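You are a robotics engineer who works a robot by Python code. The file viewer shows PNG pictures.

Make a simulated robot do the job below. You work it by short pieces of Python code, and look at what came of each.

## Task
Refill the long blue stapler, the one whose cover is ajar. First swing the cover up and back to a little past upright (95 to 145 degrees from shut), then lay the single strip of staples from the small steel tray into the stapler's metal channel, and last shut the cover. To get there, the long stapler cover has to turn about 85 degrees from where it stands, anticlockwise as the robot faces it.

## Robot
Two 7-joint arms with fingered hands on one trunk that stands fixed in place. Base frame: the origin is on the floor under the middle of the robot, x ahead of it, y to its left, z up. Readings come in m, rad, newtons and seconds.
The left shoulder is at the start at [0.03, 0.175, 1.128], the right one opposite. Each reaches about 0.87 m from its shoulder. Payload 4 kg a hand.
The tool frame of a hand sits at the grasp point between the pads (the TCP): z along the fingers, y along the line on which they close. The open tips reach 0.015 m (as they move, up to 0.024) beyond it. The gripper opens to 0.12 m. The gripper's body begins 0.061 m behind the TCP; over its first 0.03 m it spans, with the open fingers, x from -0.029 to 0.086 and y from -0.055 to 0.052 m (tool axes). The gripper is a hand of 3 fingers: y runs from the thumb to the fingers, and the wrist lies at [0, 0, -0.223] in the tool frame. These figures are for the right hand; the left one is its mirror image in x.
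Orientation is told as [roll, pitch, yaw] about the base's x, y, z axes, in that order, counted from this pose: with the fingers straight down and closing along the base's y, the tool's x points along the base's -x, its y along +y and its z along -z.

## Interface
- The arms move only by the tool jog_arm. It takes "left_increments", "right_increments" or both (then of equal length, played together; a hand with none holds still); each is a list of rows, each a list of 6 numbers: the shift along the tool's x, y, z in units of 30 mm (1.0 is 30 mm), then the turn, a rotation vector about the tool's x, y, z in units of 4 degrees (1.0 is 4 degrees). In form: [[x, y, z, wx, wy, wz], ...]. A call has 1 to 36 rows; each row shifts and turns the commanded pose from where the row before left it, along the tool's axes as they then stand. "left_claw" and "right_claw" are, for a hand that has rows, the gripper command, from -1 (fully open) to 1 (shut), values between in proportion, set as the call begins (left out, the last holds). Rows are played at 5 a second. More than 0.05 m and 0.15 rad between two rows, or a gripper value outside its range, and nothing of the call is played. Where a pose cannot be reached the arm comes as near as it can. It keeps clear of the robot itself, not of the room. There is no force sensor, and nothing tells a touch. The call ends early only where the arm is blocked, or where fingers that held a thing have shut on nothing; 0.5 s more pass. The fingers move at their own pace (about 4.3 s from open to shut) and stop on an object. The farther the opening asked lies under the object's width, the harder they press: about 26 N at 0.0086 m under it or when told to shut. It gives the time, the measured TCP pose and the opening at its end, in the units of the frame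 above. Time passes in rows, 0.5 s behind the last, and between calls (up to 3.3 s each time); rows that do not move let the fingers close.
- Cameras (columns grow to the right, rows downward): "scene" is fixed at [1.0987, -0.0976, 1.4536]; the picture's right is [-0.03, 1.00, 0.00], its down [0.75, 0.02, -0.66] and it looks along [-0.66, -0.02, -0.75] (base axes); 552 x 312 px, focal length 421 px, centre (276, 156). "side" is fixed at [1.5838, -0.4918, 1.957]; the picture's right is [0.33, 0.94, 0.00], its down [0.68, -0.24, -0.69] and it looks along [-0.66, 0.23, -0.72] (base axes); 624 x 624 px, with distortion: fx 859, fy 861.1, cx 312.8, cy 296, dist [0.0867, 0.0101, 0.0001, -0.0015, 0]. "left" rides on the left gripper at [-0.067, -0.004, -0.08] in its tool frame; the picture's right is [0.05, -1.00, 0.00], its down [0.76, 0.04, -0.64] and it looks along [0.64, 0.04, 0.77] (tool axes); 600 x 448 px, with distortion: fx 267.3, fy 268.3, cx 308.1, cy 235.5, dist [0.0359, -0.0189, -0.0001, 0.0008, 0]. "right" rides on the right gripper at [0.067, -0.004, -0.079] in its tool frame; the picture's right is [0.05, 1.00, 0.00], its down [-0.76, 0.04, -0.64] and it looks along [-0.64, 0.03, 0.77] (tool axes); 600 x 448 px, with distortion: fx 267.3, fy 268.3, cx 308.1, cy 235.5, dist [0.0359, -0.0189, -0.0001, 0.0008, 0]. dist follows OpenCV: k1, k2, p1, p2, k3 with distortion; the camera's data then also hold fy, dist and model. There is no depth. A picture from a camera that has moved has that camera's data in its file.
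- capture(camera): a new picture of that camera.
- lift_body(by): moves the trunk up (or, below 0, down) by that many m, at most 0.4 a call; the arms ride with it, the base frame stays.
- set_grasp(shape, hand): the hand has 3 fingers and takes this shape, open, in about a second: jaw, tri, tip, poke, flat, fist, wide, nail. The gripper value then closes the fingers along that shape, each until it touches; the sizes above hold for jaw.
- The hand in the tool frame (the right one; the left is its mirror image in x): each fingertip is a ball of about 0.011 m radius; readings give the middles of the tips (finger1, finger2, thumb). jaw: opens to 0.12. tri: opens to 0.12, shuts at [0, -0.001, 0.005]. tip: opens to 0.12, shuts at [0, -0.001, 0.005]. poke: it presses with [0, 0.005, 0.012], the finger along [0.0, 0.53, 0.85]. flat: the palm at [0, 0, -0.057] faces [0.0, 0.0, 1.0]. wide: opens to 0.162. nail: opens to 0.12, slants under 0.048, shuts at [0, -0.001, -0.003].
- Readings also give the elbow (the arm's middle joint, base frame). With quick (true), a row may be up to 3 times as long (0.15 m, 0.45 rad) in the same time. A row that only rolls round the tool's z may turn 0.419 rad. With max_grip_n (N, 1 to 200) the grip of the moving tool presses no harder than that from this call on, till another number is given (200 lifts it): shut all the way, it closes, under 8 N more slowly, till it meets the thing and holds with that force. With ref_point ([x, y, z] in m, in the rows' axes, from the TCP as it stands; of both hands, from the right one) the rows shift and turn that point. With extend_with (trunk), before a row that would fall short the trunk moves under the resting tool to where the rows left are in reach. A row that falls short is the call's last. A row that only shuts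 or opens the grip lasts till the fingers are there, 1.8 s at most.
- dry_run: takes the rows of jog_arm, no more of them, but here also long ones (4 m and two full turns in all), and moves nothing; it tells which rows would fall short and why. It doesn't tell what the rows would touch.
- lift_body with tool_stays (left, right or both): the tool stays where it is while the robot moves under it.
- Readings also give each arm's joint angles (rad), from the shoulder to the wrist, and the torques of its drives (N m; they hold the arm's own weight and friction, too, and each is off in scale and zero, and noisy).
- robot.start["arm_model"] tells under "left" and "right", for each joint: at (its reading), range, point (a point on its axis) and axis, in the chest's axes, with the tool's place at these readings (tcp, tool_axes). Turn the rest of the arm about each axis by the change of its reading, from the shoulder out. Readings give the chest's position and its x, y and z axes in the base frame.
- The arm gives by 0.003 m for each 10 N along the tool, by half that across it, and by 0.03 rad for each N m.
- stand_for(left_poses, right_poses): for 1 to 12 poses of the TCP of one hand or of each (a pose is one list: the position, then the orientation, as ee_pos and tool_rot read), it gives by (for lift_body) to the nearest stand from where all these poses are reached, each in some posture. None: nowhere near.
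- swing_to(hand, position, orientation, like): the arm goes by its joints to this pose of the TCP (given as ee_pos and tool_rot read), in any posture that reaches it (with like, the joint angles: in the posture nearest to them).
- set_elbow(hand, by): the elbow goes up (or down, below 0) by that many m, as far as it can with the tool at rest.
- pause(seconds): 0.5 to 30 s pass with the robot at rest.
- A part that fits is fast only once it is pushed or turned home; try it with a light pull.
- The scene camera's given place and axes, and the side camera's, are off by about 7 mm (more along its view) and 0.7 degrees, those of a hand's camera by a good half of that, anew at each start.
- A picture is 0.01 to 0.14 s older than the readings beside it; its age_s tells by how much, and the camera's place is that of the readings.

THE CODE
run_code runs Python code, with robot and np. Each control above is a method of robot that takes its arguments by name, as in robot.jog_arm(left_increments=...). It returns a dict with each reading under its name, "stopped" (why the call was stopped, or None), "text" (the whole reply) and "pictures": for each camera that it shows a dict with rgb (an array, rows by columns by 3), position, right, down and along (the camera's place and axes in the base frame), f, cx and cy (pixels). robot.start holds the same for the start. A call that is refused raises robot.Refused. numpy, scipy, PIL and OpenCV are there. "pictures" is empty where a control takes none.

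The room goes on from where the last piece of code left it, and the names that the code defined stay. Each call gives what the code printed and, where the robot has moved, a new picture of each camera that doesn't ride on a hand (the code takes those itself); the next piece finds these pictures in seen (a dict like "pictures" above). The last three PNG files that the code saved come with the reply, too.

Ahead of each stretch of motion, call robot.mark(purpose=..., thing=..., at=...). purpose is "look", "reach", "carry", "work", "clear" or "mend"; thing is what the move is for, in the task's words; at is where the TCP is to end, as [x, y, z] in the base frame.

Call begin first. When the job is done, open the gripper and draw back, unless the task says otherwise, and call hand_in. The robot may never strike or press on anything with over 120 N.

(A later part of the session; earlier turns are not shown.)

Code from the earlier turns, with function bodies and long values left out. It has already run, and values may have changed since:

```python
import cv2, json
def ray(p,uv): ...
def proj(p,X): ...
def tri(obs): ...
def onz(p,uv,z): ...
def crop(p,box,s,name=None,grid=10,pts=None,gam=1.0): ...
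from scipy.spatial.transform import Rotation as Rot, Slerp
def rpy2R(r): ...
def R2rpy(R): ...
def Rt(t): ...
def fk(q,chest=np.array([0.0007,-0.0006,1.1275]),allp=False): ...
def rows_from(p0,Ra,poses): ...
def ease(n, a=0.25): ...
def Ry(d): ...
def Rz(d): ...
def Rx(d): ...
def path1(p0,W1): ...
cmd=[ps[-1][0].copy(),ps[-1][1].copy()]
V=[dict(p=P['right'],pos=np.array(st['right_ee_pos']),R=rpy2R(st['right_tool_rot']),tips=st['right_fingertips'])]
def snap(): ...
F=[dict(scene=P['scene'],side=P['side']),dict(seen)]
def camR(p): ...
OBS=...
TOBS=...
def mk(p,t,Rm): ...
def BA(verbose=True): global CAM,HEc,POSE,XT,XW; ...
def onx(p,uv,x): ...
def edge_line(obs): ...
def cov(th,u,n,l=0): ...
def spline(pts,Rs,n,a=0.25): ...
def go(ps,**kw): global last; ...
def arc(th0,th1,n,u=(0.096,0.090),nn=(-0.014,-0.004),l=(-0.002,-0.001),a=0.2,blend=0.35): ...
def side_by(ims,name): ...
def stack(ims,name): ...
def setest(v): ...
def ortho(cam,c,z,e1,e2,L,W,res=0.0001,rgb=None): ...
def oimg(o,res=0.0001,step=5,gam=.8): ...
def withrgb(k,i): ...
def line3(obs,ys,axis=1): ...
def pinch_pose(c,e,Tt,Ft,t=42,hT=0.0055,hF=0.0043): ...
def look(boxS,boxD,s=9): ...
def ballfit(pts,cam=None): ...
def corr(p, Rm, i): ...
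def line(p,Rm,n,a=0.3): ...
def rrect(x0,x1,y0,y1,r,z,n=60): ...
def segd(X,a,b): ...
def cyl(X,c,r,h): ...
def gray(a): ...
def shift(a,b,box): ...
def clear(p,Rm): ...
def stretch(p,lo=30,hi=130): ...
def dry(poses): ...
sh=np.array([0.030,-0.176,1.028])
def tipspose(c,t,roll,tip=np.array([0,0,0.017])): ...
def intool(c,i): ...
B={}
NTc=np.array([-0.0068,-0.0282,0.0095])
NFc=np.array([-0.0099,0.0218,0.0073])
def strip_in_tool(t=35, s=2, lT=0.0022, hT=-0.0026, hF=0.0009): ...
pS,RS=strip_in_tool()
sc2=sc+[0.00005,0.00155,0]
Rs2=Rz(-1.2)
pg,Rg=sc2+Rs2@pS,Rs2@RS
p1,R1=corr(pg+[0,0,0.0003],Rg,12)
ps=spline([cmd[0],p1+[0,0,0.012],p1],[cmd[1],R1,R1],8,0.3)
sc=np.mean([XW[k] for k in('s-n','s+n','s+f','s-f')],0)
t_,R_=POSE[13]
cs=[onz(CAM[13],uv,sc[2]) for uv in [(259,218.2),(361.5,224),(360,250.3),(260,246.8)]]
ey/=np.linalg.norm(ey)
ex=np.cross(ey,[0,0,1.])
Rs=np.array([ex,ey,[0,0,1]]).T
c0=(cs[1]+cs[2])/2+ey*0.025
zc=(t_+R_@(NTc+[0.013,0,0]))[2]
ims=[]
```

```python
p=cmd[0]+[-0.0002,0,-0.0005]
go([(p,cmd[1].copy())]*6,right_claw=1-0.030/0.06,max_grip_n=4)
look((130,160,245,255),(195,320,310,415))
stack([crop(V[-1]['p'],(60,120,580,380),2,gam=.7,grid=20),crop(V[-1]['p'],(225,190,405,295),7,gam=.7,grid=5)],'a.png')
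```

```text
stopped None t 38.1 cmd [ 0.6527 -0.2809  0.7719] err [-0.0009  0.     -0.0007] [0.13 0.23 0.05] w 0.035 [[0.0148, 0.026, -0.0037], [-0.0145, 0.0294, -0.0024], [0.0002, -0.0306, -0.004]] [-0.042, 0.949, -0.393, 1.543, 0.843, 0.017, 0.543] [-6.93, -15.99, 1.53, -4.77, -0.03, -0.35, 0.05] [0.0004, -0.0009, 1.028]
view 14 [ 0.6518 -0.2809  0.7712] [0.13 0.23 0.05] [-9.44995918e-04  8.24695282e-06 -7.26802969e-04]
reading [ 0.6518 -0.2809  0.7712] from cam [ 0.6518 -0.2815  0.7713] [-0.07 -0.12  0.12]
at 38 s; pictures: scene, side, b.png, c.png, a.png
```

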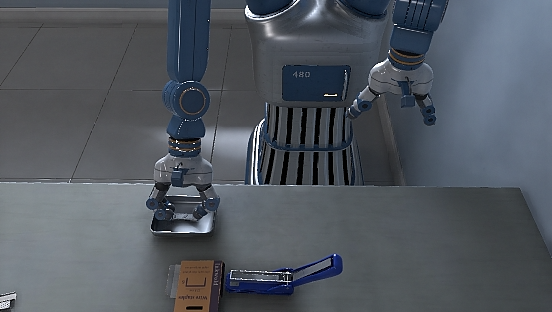

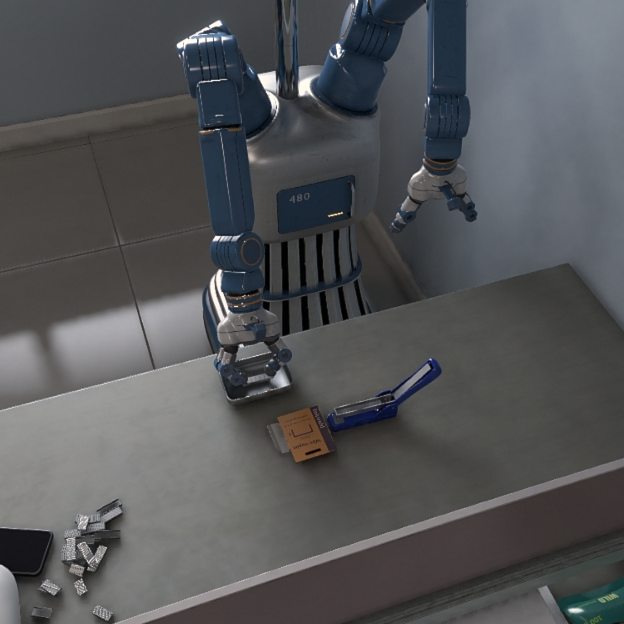

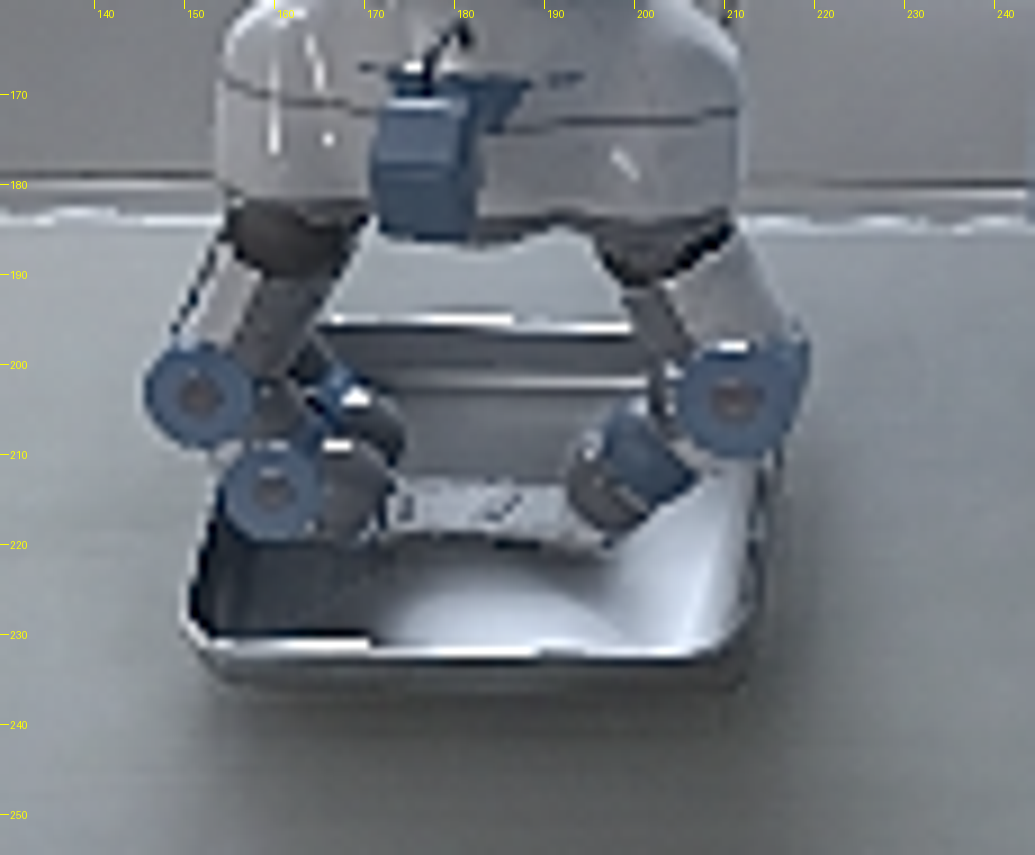

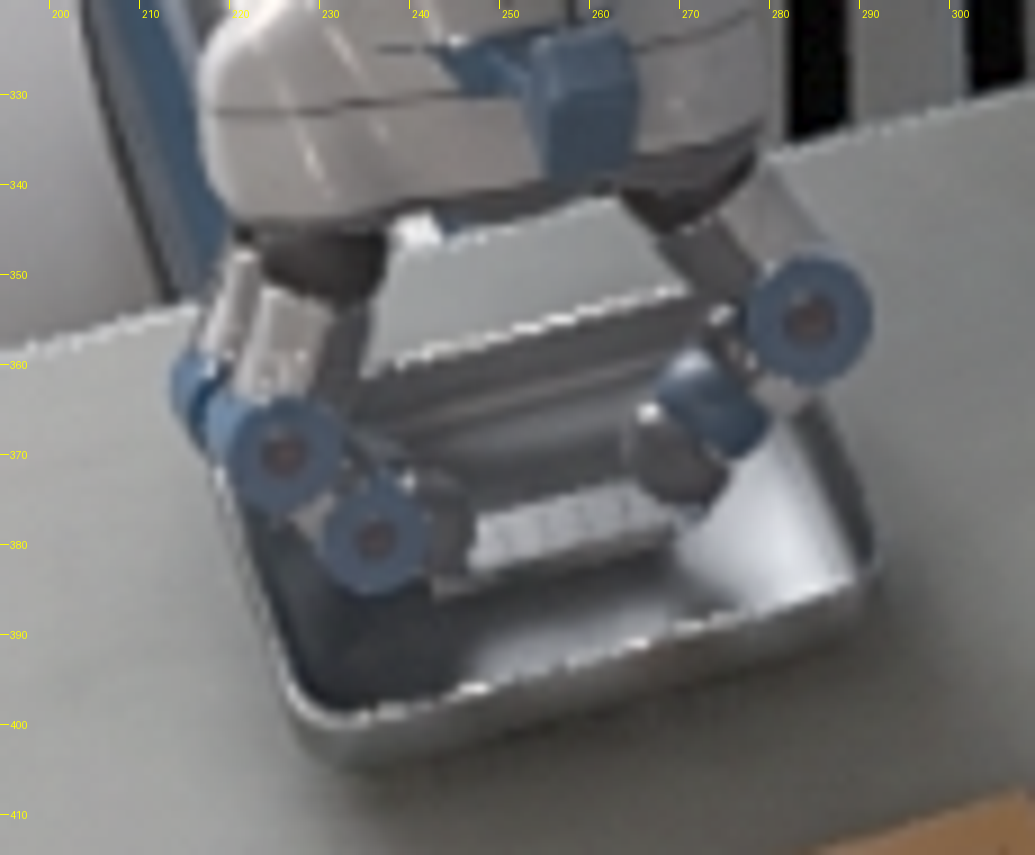

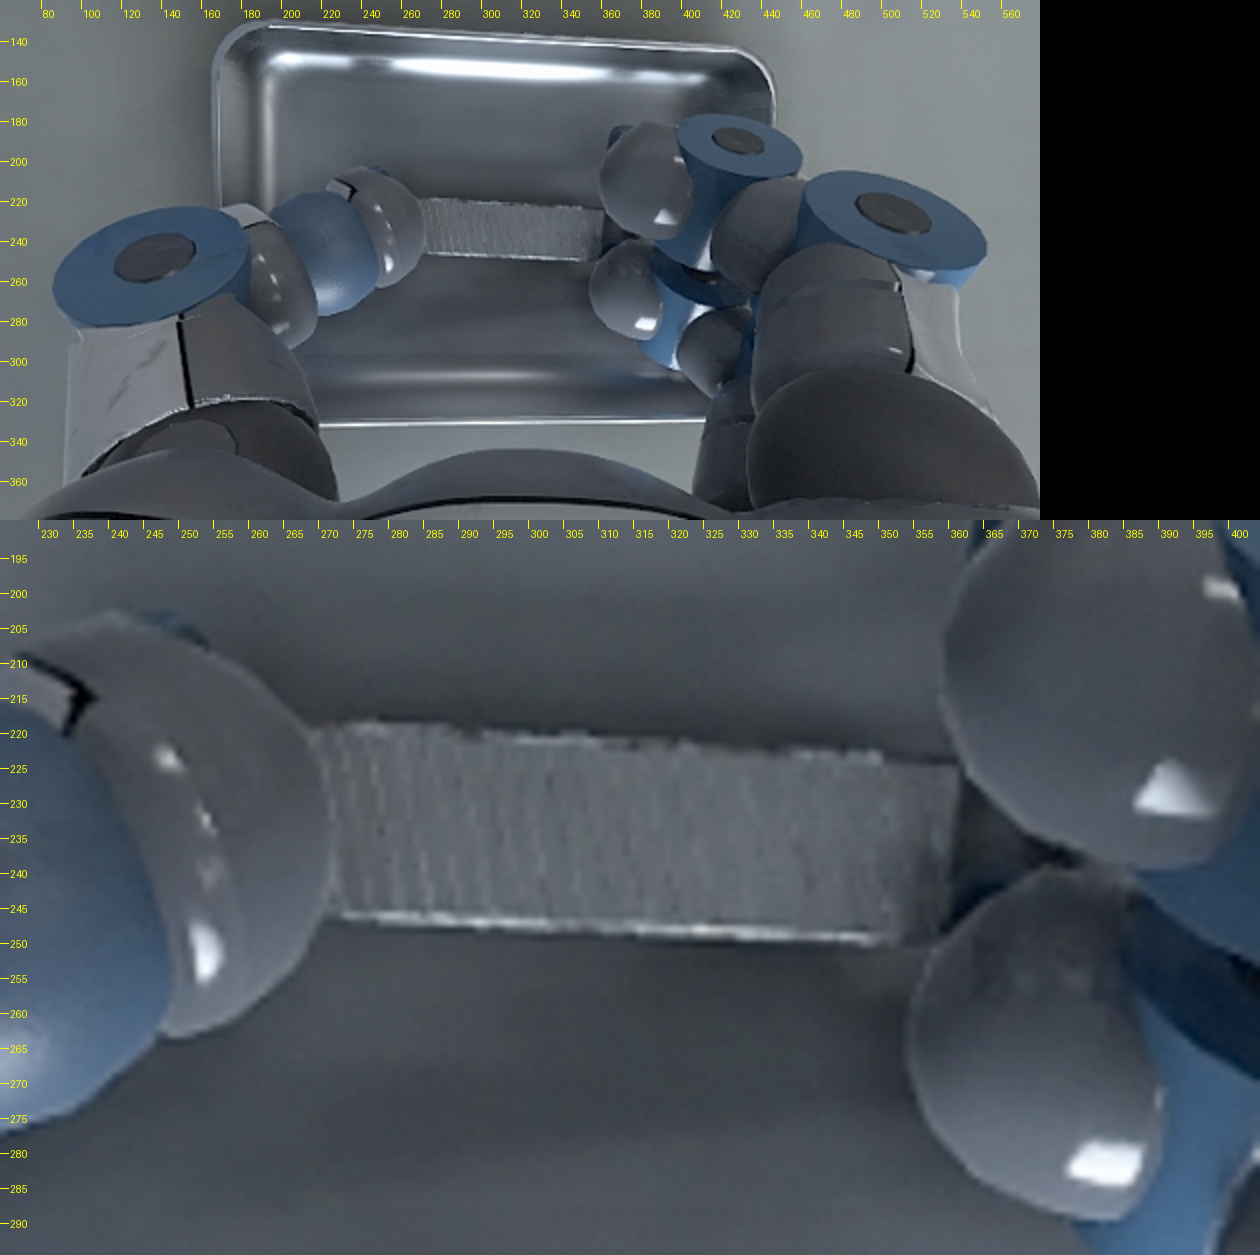

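```python
robot.mark(purpose='carry',thing='strip of staples',at=[0.784,-0.137,0.80])
go(line(cmd[0]+[0,0,0.018],cmd[1],6,0.5))
look((130,150,245,245),(195,315,310,410))
stack([crop(V[-1]['p'],(60,120,580,380),2,gam=.7,grid=20),crop(V[-1]['p'],(225,190,405,295),7,gam=.7,grid=5)],'a.png')
```

```text
stopped None t 39.7 cmd [ 0.6527 -0.2809  0.7899] err [-0.0002 -0.0011 -0.0007] [0.17 0.23 0.03] w 0.0349 [[0.0148, 0.026, -0.0037], [-0.0145, 0.0294, -0.0024], [-0.0002, -0.03, -0.0048]] [-0.091, 0.925, -0.452, 1.555, 0.85, 0.058, 0.562] [-7.51, -15.42, 1.0, -5.77, -0.02, -0.35, 0.17] [0.0005, -0.0009, 1.028]
view 15 [ 0.6525 -0.282   0.7892] [0.17 0.23 0.03] [-0.000245   -0.00109175 -0.0007268 ]
reading [ 0.6525 -0.282   0.7892] from cam [ 0.6512 -0.283   0.7886] [-0.11 -0.05  0.14]
at 40 s; pictures: scene, side, b.png, c.png, a.png
```

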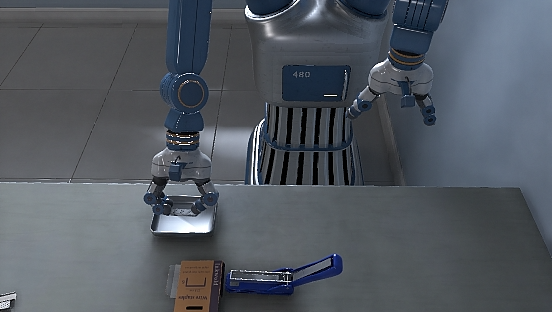

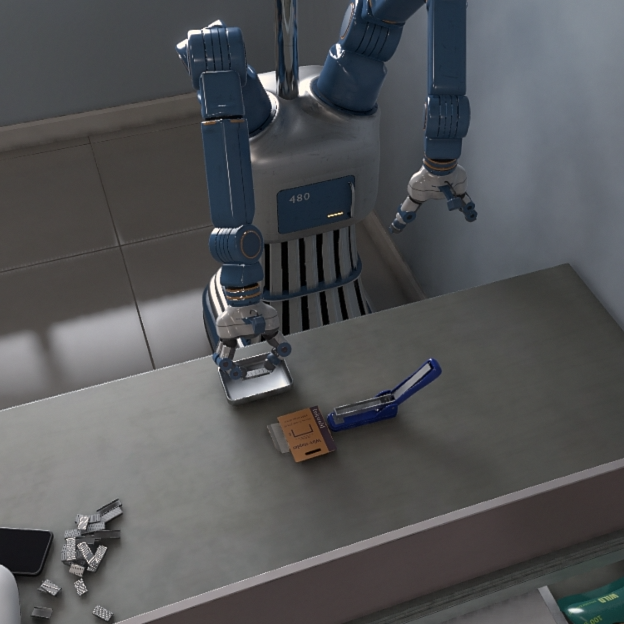

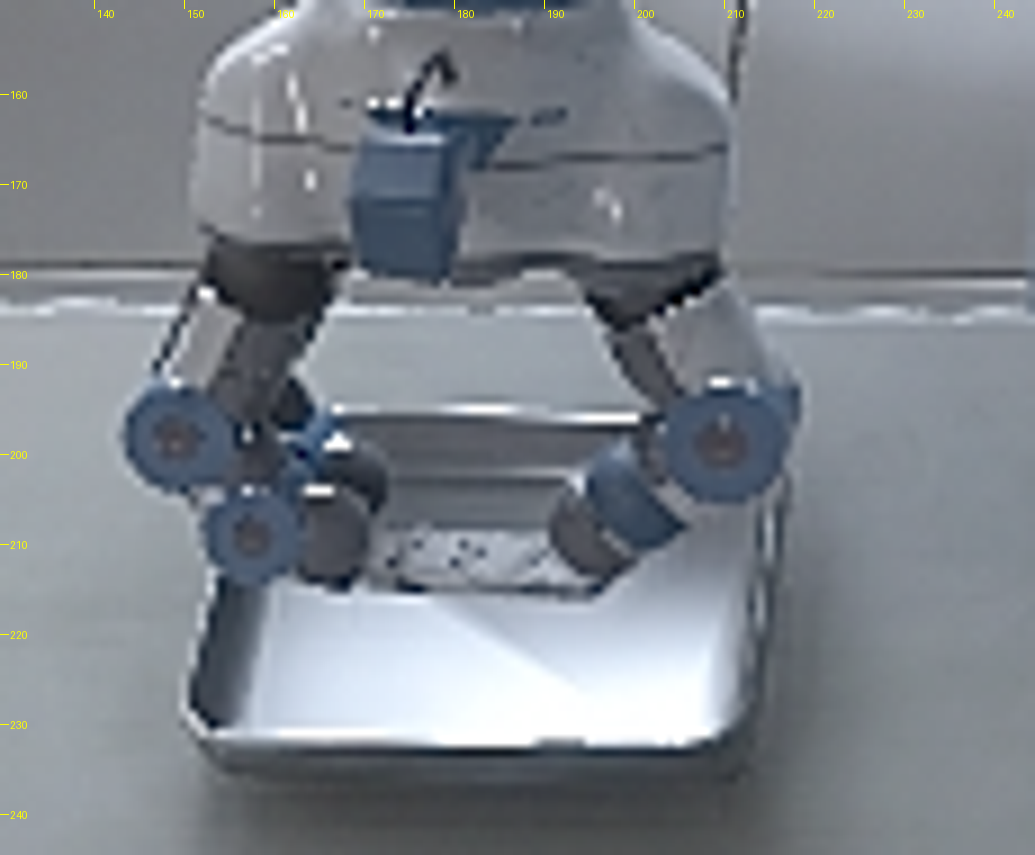

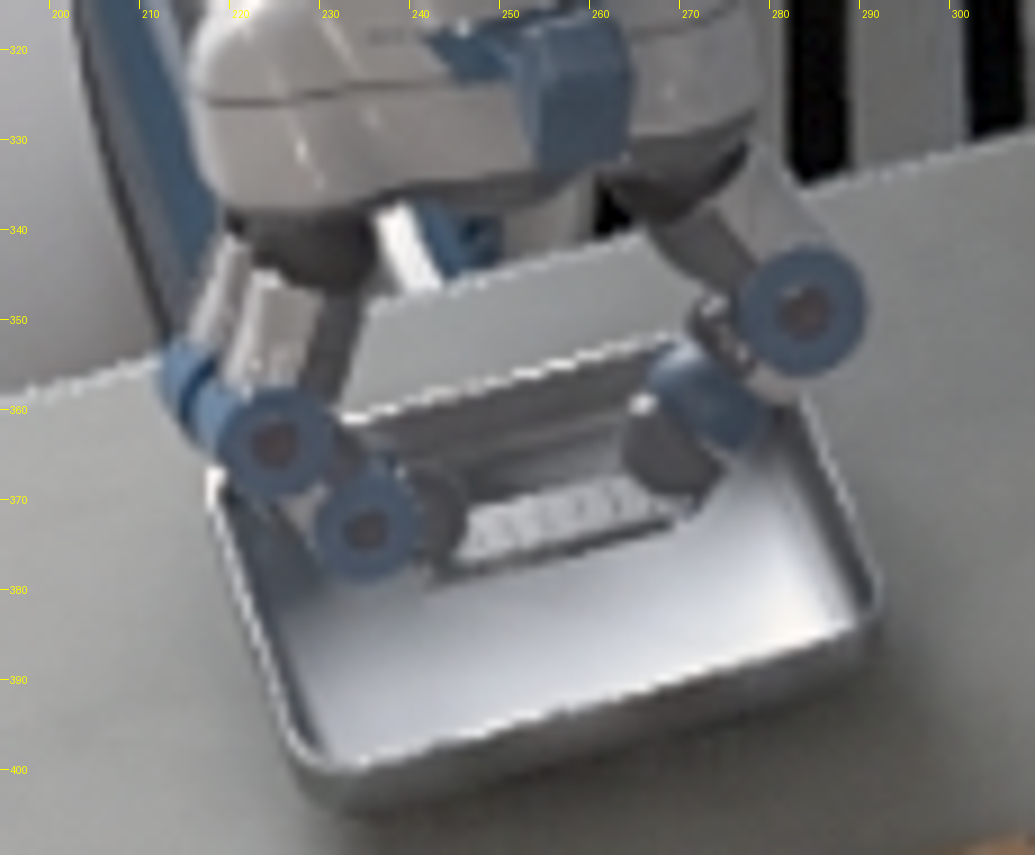

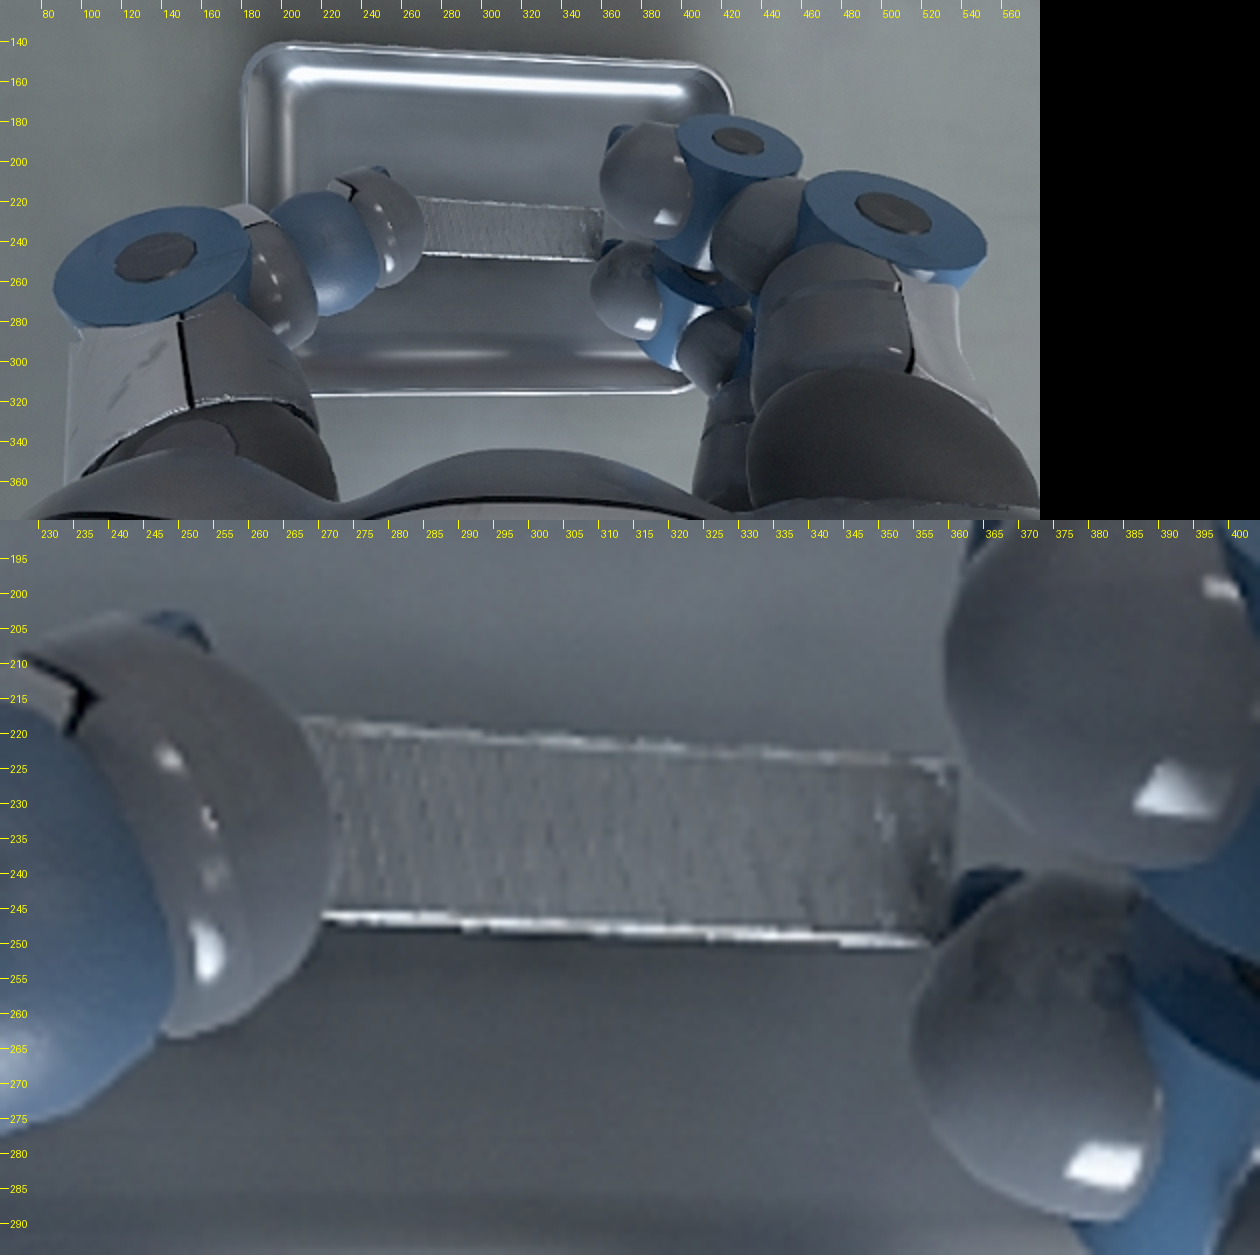

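```python
# strip pose in the tool frame, from the picture while it still lay level (hand pose as in view 13)
def camat(pose,v):return mk(v['p'],pose[0]+pose[1]@CAM['H']['position'],pose[1]@camR(CAM['H']))
def ortho3(cam,c,e1,e2,L,W,res=0.0001):
    a=np.arange(-L/2,L/2,res);b=np.arange(-W/2,W/2,res)
    A,B_=np.meshgrid(a,b);X=c+A[...,None]*e1+B_[...,None]*e2
    uv=proj(cam,X.reshape(-1,3)).reshape(A.shape+(2,)).astype(np.float32)
    return cv2.remap(cam['rgb'],uv[...,0],uv[...,1],cv2.INTER_CUBIC)
t_,R_=POSE[13]
cs=[onz(CAM[13],uv,sc[2]) for uv in [(270,217.6),(361.6,223.9),(360,251),(271,246.5)]]
ey=(cs[0]+cs[3]-cs[1]-cs[2]);ey/=np.linalg.norm(ey);ex=np.cross(ey,[0,0,1.]);Rs=np.array([ex,ey,[0,0,1]]).T;c0=(cs[1]+cs[2])/2+ey*0.025
SP,SR=R_.T@(c0-t_),R_.T@Rs;print(SP,SR)
zt=(XW['chN'][2]+XW['chF'][2])/2
A_=(onz(CAM[4],(300,235.4),zt)+onz(CAM[4],(300,257.7),zt))/2;B_=(onz(CAM[4],(400,243.9),zt)+onz(CAM[4],(400,266),zt))/2
ax=(A_-B_)/np.linalg.norm(A_-B_);lat=np.array([ax[1],-ax[0],0]);chf=B_+ax*((onz(CAM[4],(411.3,256),zt)-B_)@ax)
Rch=np.array([lat,ax,[0,0,1]]).T;chc=chf+ax*0.038;print(zt,ax,chf,chc)
def place_pose(h,pitch=2.5,l=0):
    # h: height of the strip's underside (at its middle) over the wall tops
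    Rw=Rch@Rx(-pitch);Rm=Rw@SR.T;return chc+lat*l+[0,0,h+0.006]-Rm@SP,Rm
pp,Rp=place_pose(0.008);print(pp,np.linalg.norm(pp-Rp[:,2]*0.2226-sh))
ps=spline([cmd[0],cmd[0]+[0.008,0.009,0.018],(cmd[0]+pp)/2+[0,0,0.030],pp+[-0.004,-0.005,0.014],pp+[0,0,0.005],pp],[cmd[1],cmd[1],Slerp([0,1],Rot.from_matrix([cmd[1],Rp]))(0.5).as_matrix(),Rp,Rp,Rp],22,0.35)
print(np.array([p for p,_ in ps]).round(4))
print(dry(ps+[place_pose(-0.003)]))
robot.mark(purpose='carry',thing='strip of staples',at=place_pose(-0.0025)[0].round(4).tolist())
go(ps)
look((200,210,315,305),(300,345,415,440))
stack([crop(V[-1]['p'],(0,120,600,380),2,gam=.7,grid=20),crop(V[-1]['p'],(225,190,405,295),7,gam=.7,grid=5)],'a.png')
```

```text
[-0.00814288 -0.0028335   0.00736747] [[ 0.82122111  0.05395296  0.56805366]
 [ 0.01891251 -0.99754648  0.06740425]
 [ 0.57029659 -0.04461047 -0.82022662]]
0.7843929874926422 [0.04123217 0.99914959 0.        ] [ 0.78088352 -0.17540074  0.78439299] [ 0.78245034 -0.13743306  0.78439299]
[ 0.78492197 -0.13911931  0.80933202] 0.6327387126788673
[[ 0.6531 -0.2805  0.7908]
 [ 0.6541 -0.2794  0.7934]
 [ 0.6558 -0.2775  0.7977]
 [ 0.6583 -0.2746  0.8034]
 [ 0.662  -0.2705  0.8099]
 [ 0.6673 -0.2647  0.8159]
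 [ 0.6746 -0.2568  0.821 ]
 [ 0.6841 -0.2465  0.8246]
 [ 0.6948 -0.2351  0.8267]
 [ 0.7062 -0.2231  0.828 ]
 [ 0.7179 -0.211   0.8295]
 [ 0.7296 -0.199   0.8317]
 [ 0.741  -0.1873  0.8341]
 [ 0.752  -0.176   0.8356]
 [ 0.7621 -0.1653  0.8352]
 [ 0.7702 -0.1566  0.8326]
 [ 0.7764 -0.1495  0.8283]
 [ 0.7811 -0.1439  0.8231]
 [ 0.7841 -0.1402  0.8178]
 [ 0.785  -0.139   0.8133]
 [ 0.785  -0.1391  0.8103]
 [ 0.7849 -0.1391  0.8093]]
every row is in reach
stopped None t 44.5 cmd [ 0.7849 -0.1391  0.8093] err [-0.0003 -0.002  -0.0001] [ 0.28 -0.06 -0.2 ] w 0.0349 [[0.0148, 0.026, -0.0037], [-0.0145, 0.0294, -0.0024], [0.0001, -0.0302, -0.004]] [-0.33, 1.52, -1.096, 0.621, 0.754, 0.665, 1.45] [-8.36, -19.63, -1.73, -4.8, -0.07, -0.67, -0.01] [0.0005, -0.0009, 1.028]
view 16 [ 0.7846 -0.1411  0.8092] [ 0.28 -0.06 -0.2 ] [-0.00032197 -0.00198069 -0.00013202]
reading [ 0.7846 -0.1411  0.8092] from cam [ 0.7847 -0.1418  0.8089] [-0.05 -0.1   0.01]
at 44 s; pictures: scene, side, b.png, c.png, a.png
```

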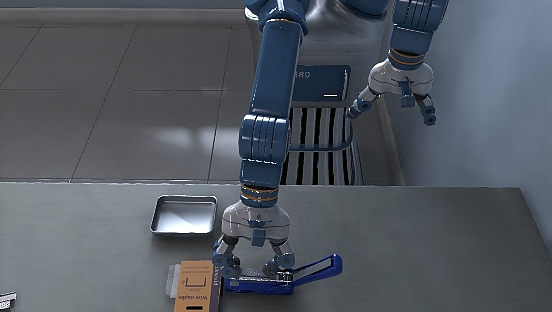

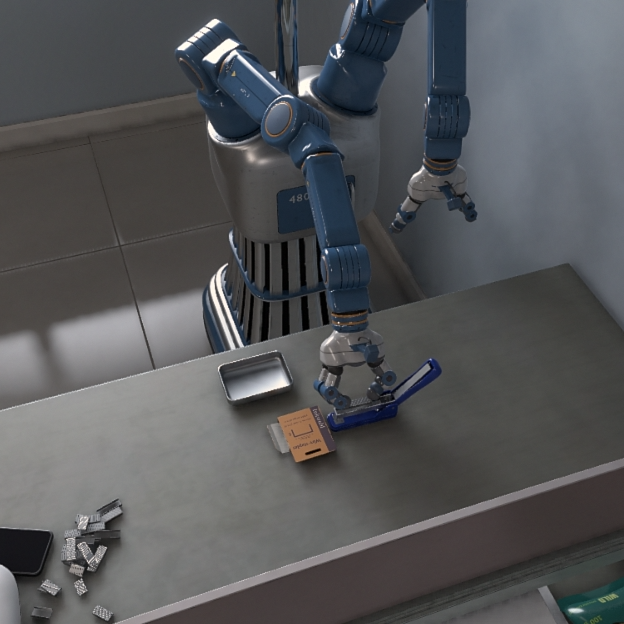

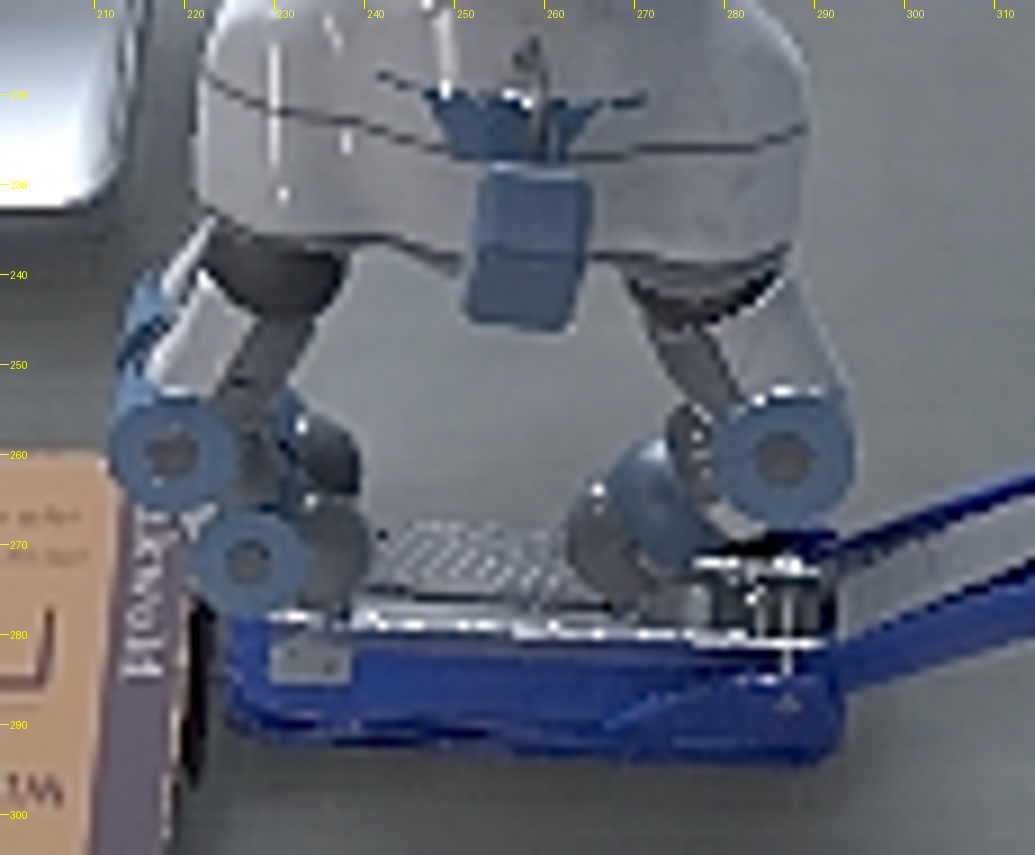

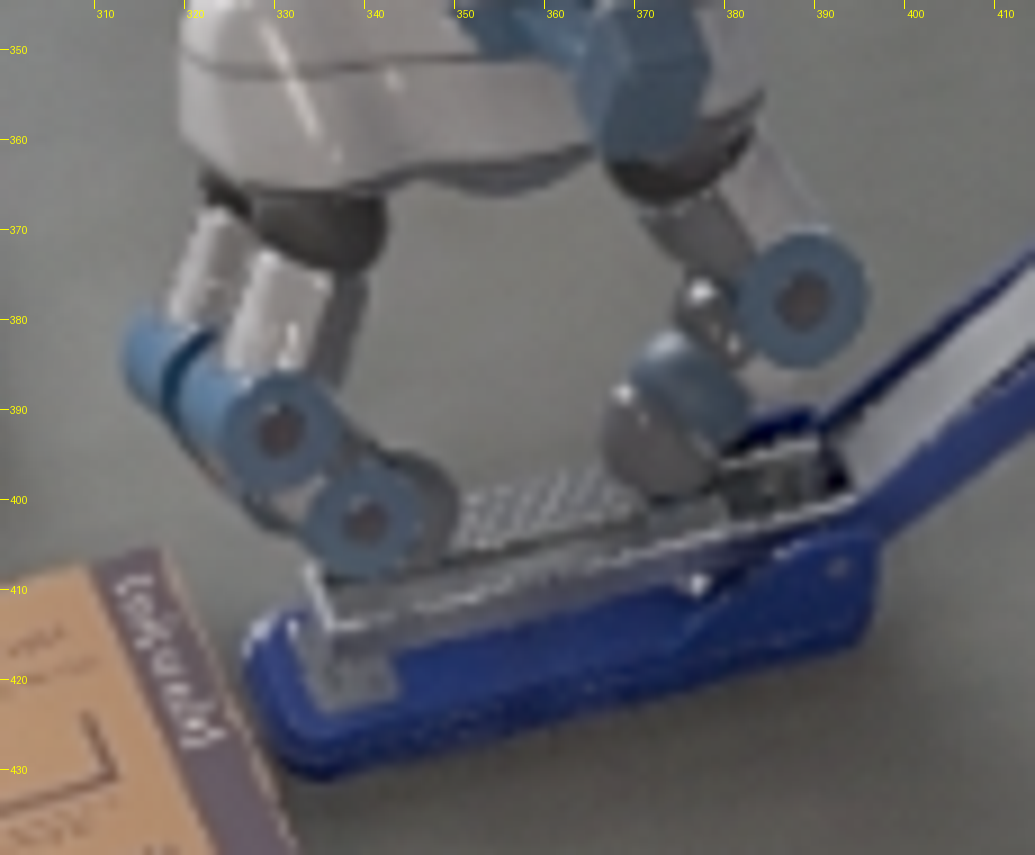

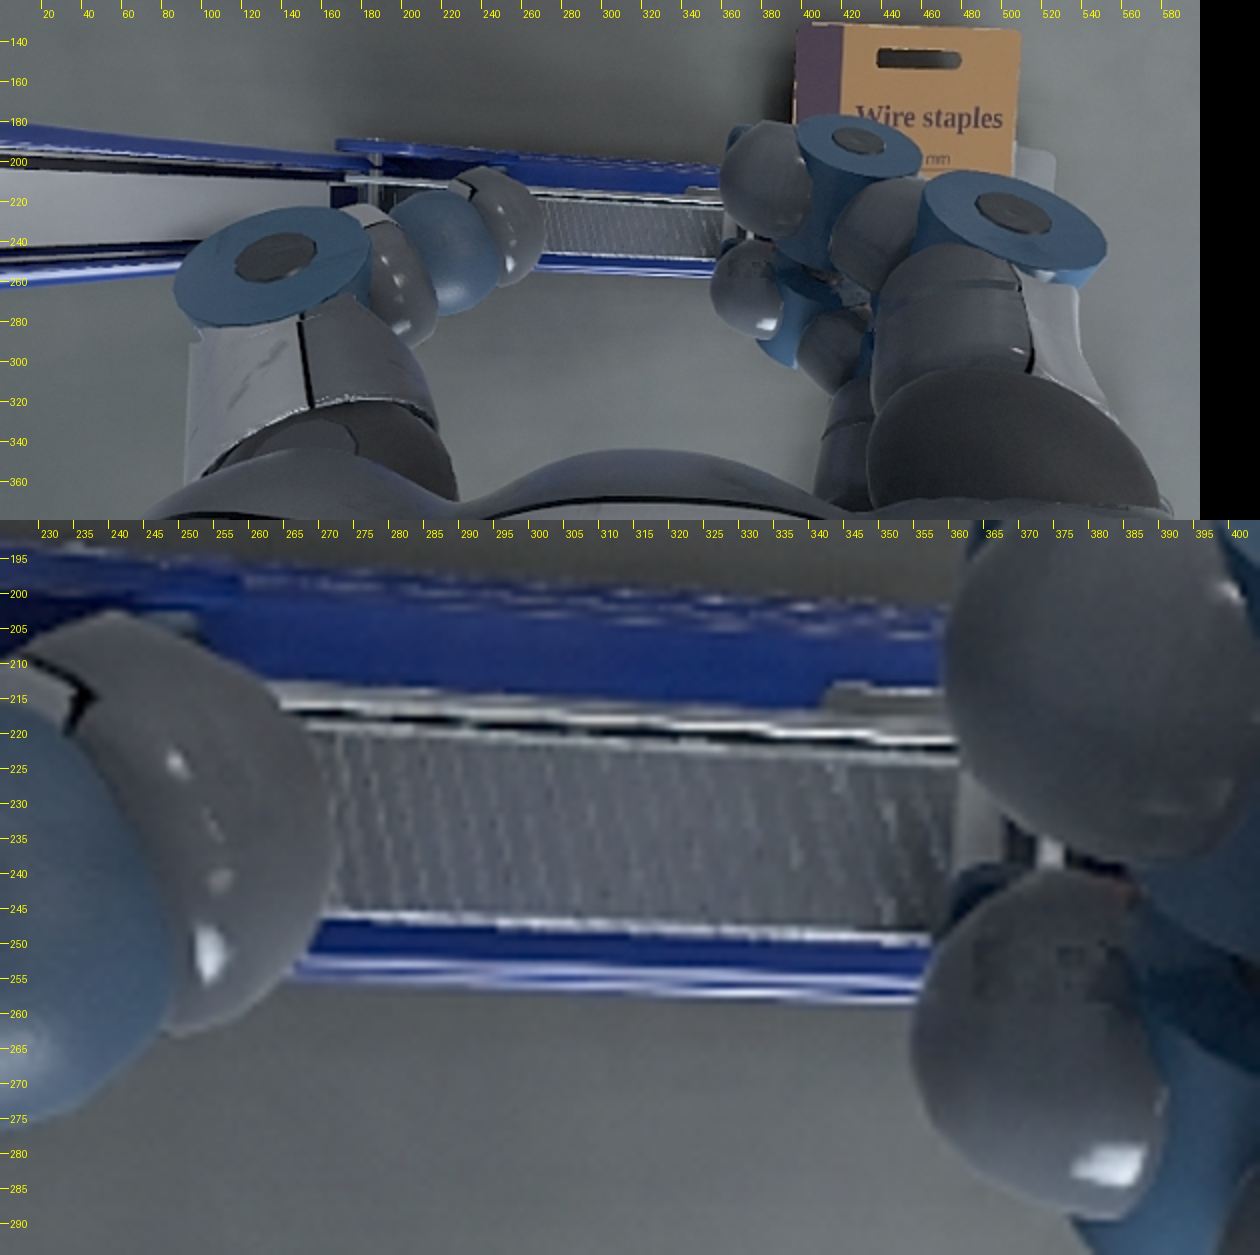

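```python
OBS['slot'][16]=(458.7,148.5)
OBS['rearF']={4:(262.6,232.2),16:(172.3,208.4),'S':(291,281),'D':(394.3,399.6)}
TOBS['thK15']={'H':(137,248),('S',14):(211,204),('D',14):(284.5,355),('S',15):(209.8,198.8),('D',15):(283.8,349.2),('S',16):(286.7,260.8),('D',16):(388.6,378)}
TOBS['f1M15']={'H':(506,226),('S',14):(151.6,203.4),('D',14):(226.2,370),('S',15):(149.2,198),('D',15):(225,363.8),('S',16):(218.5,260),('D',16):(330.7,392.6)}
TOBS['f1D15']={'H':(428,189.5),('S',14):(159.7,214),('D',14):(236.2,379.3),('S',15):(157.5,209),('D',15):(235.2,373.3),('S',16):(227,272),('D',16):(340,402.6)}
BA(False)
def align(i,name='a.png'):
    t_,R_=POSE[i];cam=CAM[i]
    c=t_+R_@SP;Rw=R_@SR
    print('pose',t_.round(4),'strip top centre in channel frame',(Rch.T@(c-chc)*1e3).round(2),'rot',np.degrees(Rot.from_matrix(Rch.T@Rw).as_rotvec()).round(2),'cam',(Rch.T@(cam['position']-chc)*1e3).round(1))
    o1=ortho3(cam,c,-Rw[:,1],-Rw[:,0],0.13,0.03);o2=ortho3(cam,chc,-ax,-lat,0.13,0.03);o3=ortho3(CAM[4],chc,-ax,-lat,0.13,0.03)
    stack([oimg(o1),oimg(o2),oimg(o3)],name)
    def edge(o,x0,x1,y0,y1,sign):
        pr=o[:,650+x0*10:650+x1*10,0].astype(float).mean(1);g=sign*np.gradient(pr);a,b=int(150+y0*10),int(150+y1*10);k=a+np.argmax(g[a:b]);return round(-(k-150)*.1,1)
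    def peak(o,x0,x1,y0,y1):
        pr=o[:,650+x0*10:650+x1*10,0].astype(float).mean(1);a,b=int(150+y0*10),int(150+y1*10);k=a+np.argmax(pr[a:b]);return round(-(k-150)*.1,1)
    for x0,x1 in((-16,-4),(-4,8),(8,20)):
        print('x',x0,x1,'strip far',edge(o1,x0,x1,-7,-5.5,1),peak(o1,x0,x1,-6.6,-5),'near',edge(o1,x0,x1,5.5,7.5,-1),peak(o1,x0,x1,5,7),'| wall far outer',edge(o2,x0,x1,-11,-7.5,1),'peak',peak(o2,x0,x1,-9,-6),'inner',edge(o2,x0,x1,-8,-5.5,-1),'near outer',edge(o2,x0,x1,6.5,10,-1),'| v4',edge(o3,x0,x1,-11,-7.5,1),peak(o3,x0,x1,-9,-6),edge(o3,x0,x1,-8,-5.5,-1),peak(o3,x0,x1,6,9),edge(o3,x0,x1,6.5,10,-1))
    print('rear wall',edge(o2,-58,-48,-11,-7.5,1),peak(o2,-58,-48,-9,-6),edge(o2,-58,-48,-8,-5.5,-1),'v4',edge(o3,-58,-48,-11,-7.5,1),peak(o3,-58,-48,-9,-6),edge(o3,-58,-48,-8,-5.5,-1))
    return o1,o2,o3
zt=(XW['chN'][2]+XW['chF'][2])/2
A_=(onz(CAM[4],(300,235.4),zt)+onz(CAM[4],(300,257.7),zt))/2;B_=(onz(CAM[4],(400,243.9),zt)+onz(CAM[4],(400,266),zt))/2
ax=(A_-B_)/np.linalg.norm(A_-B_);lat=np.array([ax[1],-ax[0],0]);chf=B_+ax*((onz(CAM[4],(411.3,256),zt)-B_)@ax)
Rch=np.array([lat,ax,[0,0,1]]).T;chc=chf+ax*0.038;print(zt,ax,chf,chc,XW['rearF'],HEc.round(2))
t_,R_=POSE[13];sc=np.mean([XW[k] for k in('s-n','s+n','s+f','s-f')],0)
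cs=[onz(CAM[13],uv,sc[2]) for uv in [(270,217.6),(361.6,223.9),(360,251),(271,246.5)]]
ey=(cs[0]+cs[3]-cs[1]-cs[2]);ey/=np.linalg.norm(ey);ex=np.cross(ey,[0,0,1.]);Rs=np.array([ex,ey,[0,0,1]]).T;c0=(cs[1]+cs[2])/2+ey*0.025
SP,SR=R_.T@(c0-t_),R_.T@Rs;print(SP)
o1,o2,o3=align(16)
for o in(o2,o3):print([(round(-(i-150)*.1,1),int(o[i,500:850,0].mean())) for i in range(40,125,3)])
```

```text
0.7844211697079683 [0.04140549 0.99914242 0.        ] [ 0.78090112 -0.17548088  0.78442117] [ 0.78247453 -0.13751347  0.78442117] [ 0.79250825 -0.07471027  0.78476768] [ 4.26 -2.71 -9.66  0.32  0.29 -0.08]
[-0.00816325 -0.00280442  0.00741114]
pose [ 0.7845 -0.1408  0.8092] strip top centre in channel frame [-0.36 -1.59 13.84] rot [-2.16  0.   -0.26] cam [  9.9  15.5 136.8]
x -16 -4 strip far 6.5 6.1 near -6.5 -6.2 | wall far outer 8.4 peak 6.9 inner 6.5 near outer -8.6 | v4 7.6 7.1 6.6 -7.7 -8.6
x -4 8 strip far 6.5 6.1 near -6.4 -6.0 | wall far outer 8.4 peak 7.0 inner 6.6 near outer -8.7 | v4 8.4 7.1 6.5 -7.7 -8.2
x 8 20 strip far 6.7 6.3 near -6.2 -5.9 | wall far outer 8.4 peak 7.0 inner 6.6 near outer -8.6 | v4 8.0 7.3 6.8 -7.8 -8.2
rear wall 8.2 7.0 6.6 v4 8.5 7.1 6.5
[(11.0, 10), (10.7, 9), (10.4, 10), (10.1, 10), (9.8, 10), (9.5, 10), (9.2, 8), (8.9, 8), (8.6, 19), (8.3, 46), (8.0, 65), (7.7, 63), (7.4, 91), (7.1, 144), (6.8, 133), (6.5, 55), (6.2, 7), (5.9, 26), (5.6, 81), (5.3, 106), (5.0, 85), (4.7, 57), (4.4, 47), (4.1, 50), (3.8, 52), (3.5, 53), (3.2, 53), (2.9, 52), (2.6, 52)]
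[(11.0, 30), (10.7, 27), (10.4, 22), (10.1, 17), (9.8, 13), (9.5, 10), (9.2, 8), (8.9, 18), (8.6, 45), (8.3, 78), (8.0, 103), (7.7, 125), (7.4, 149), (7.1, 159), (6.8, 135), (6.5, 94), (6.2, 66), (5.9, 57), (5.6, 49), (5.3, 33), (5.0, 19), (4.7, 21), (4.4, 43), (4.1, 73), (3.8, 93), (3.5, 97), (3.2, 92), (2.9, 89), (2.6, 88)]
at 44 s; pictures: a.png
```

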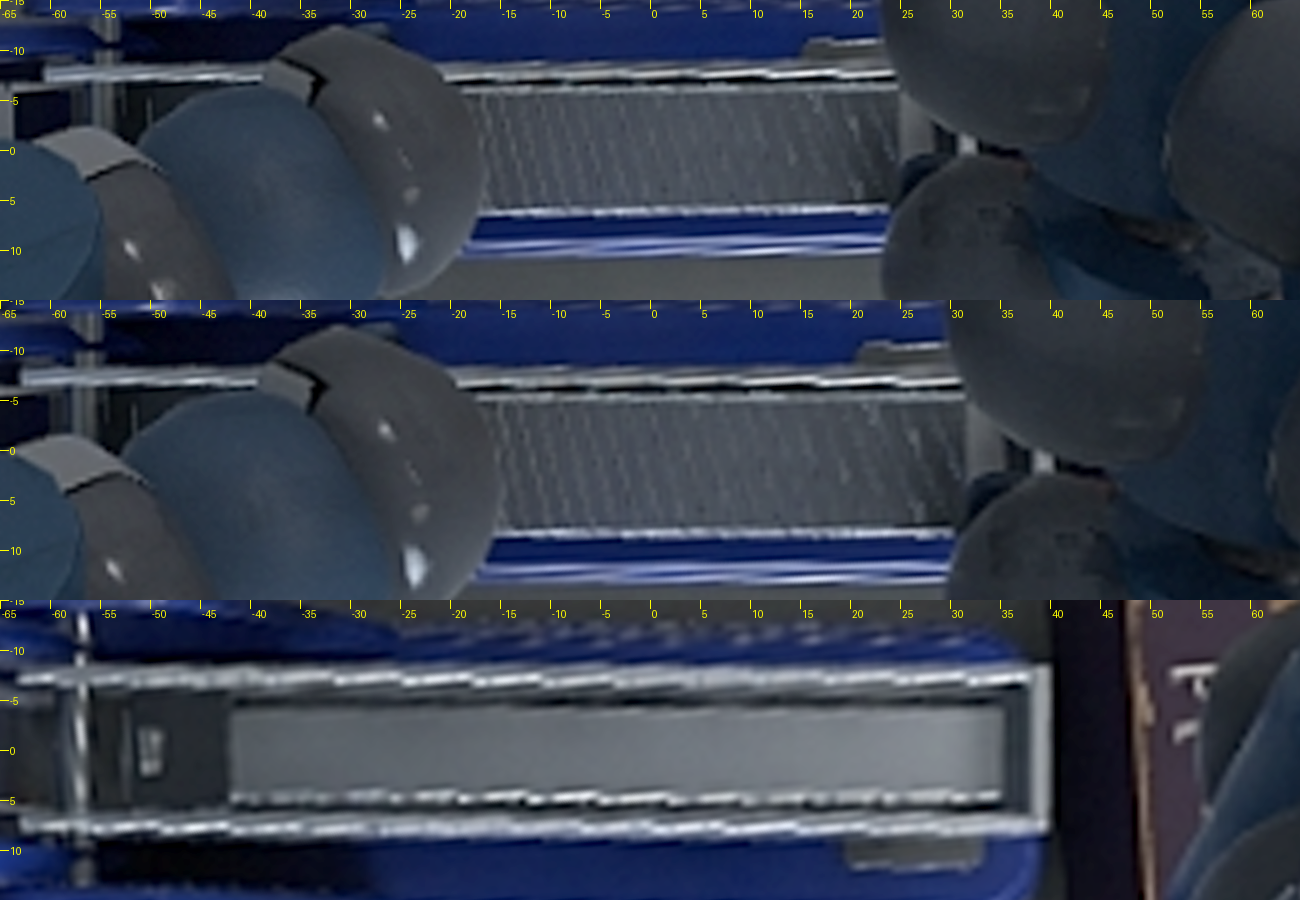

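```python
go(line(cmd[0]+lat*0.0003+[0,0,-0.0055],cmd[1],4))
look((200,210,315,305),(300,345,415,440))
def track(i,j,wpts=('slot','rearF')):
    # carry the marks of view i over to view j by image matching
    for k in wpts:
        u,v=OBS[k][i];w,h=(30,12) if k=='slot' else (9,6)
        d,cc=shift(V[i]['p']['rgb'],V[j]['p']['rgb'],(int(u-w),int(v-h),int(u+w),int(v+h))) if k!='slot' else match(V[i]['p']['rgb'],V[j]['p']['rgb'],u,v,w,h)
        OBS[k][j]=(u+d[0],v+d[1]);print(k,d,cc)
    for k in('thK15','f1M15','f1D15'):
        for c,nm in(('S','scene'),('D','side')):
            u,v=TOBS[k][(c,i)];d,cc=match(F[i][nm]['rgb'],F[j][nm]['rgb'],u,v,5,5);TOBS[k][(c,j)]=(u+d[0],v+d[1]);print(k,c,d,cc,end=' | ')
    print()
def match(a,b,u,v,w,h,sr=14):
    x0,y0=int(round(u-w)),int(round(v-h));A=gray(a)[y0:y0+2*h+1,x0:x0+2*w+1];Bg=gray(b)
    r=cv2.matchTemplate(Bg[y0-sr:y0+2*h+1+sr,x0-sr:x0+2*w+1+sr],A,cv2.TM_CCOEFF_NORMED)
    if w<6:r[:sr-5]=r[sr+6:]=-1;r[:,:sr-5]=r[:,sr+6:]=-1
    ky,kx=np.unravel_index(r.argmax(),r.shape)
    M=np.array([[1,0,x0+kx-sr],[0,1,y0+ky-sr]],np.float32)
    cc,M=cv2.findTransformECC(A,Bg,M,cv2.MOTION_TRANSLATION,(3,200,1e-6),None,1)
    return (M[:,2]-[x0,y0]).round(2),round(cc,3)
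track(16,17,('slot',))
d,cc=match(V[16]['p']['rgb'],V[17]['p']['rgb'],*OBS['rearF'][16],7,4);print(d,cc);OBS['rearF'][17]=tuple(np.array(OBS['rearF'][16])+d)
BA(False)
o1,o2,o3=align(17)
```

```text
stopped None t 45.6 cmd [ 0.7852 -0.1391  0.8038] err [ 0.0007 -0.0014 -0.0009] [ 0.28 -0.06 -0.2 ] w 0.0349 [[0.0148, 0.026, -0.0037], [-0.0145, 0.0294, -0.0024], [0.0001, -0.0302, -0.004]] [-0.316, 1.536, -1.1, 0.592, 0.75, 0.67, 1.464] [-7.97, -19.54, -1.77, -4.44, -0.08, -0.65, -0.02] [0.0004, -0.0009, 1.028]
view 17 [ 0.7859 -0.1405  0.8029] [ 0.28 -0.06 -0.2 ] [ 0.00067829 -0.00136827 -0.00093202]
reading [ 0.7859 -0.1405  0.8029] from cam [ 0.7852 -0.1418  0.8023] [-0.03 -0.02  0.04]
slot [6.71 0.38] 0.973
thK15 S [0.55 2.15] 0.754 | thK15 D [0.21 2.96] 0.845 | f1M15 S [0.82 1.94] 0.713 | f1M15 D [0.69 2.31] 0.904 | f1D15 S [0.7  2.26] 0.907 | f1D15 D [0.54 2.55] 0.788 | 
[-2.62  2.78] 0.918
pose [ 0.7857 -0.1403  0.8034] strip top centre in channel frame [ 0.87 -1.01  8.04] rot [-2.25 -0.08 -0.26] cam [ 10.9  16.3 131. ]
x -16 -4 strip far 6.4 6.1 near -6.6 -6.2 | wall far outer 8.5 peak 6.8 inner 6.4 near outer -8.1 | v4 7.6 7.1 6.6 -7.7 -8.6
x -4 8 strip far 6.4 6.1 near -6.5 -6.1 | wall far outer 8.6 peak 6.7 inner 6.3 near outer -8.2 | v4 8.4 7.1 6.5 -7.7 -8.2
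x 8 20 strip far 6.6 6.2 near -6.3 -5.9 | wall far outer 8.6 peak 6.8 inner 6.4 near outer -8.2 | v4 8.0 7.3 6.8 -7.8 -8.2
rear wall 8.3 6.9 6.5 v4 8.5 7.0 6.5
at 46 s; pictures: scene, side, b.png, c.png, a.png
```

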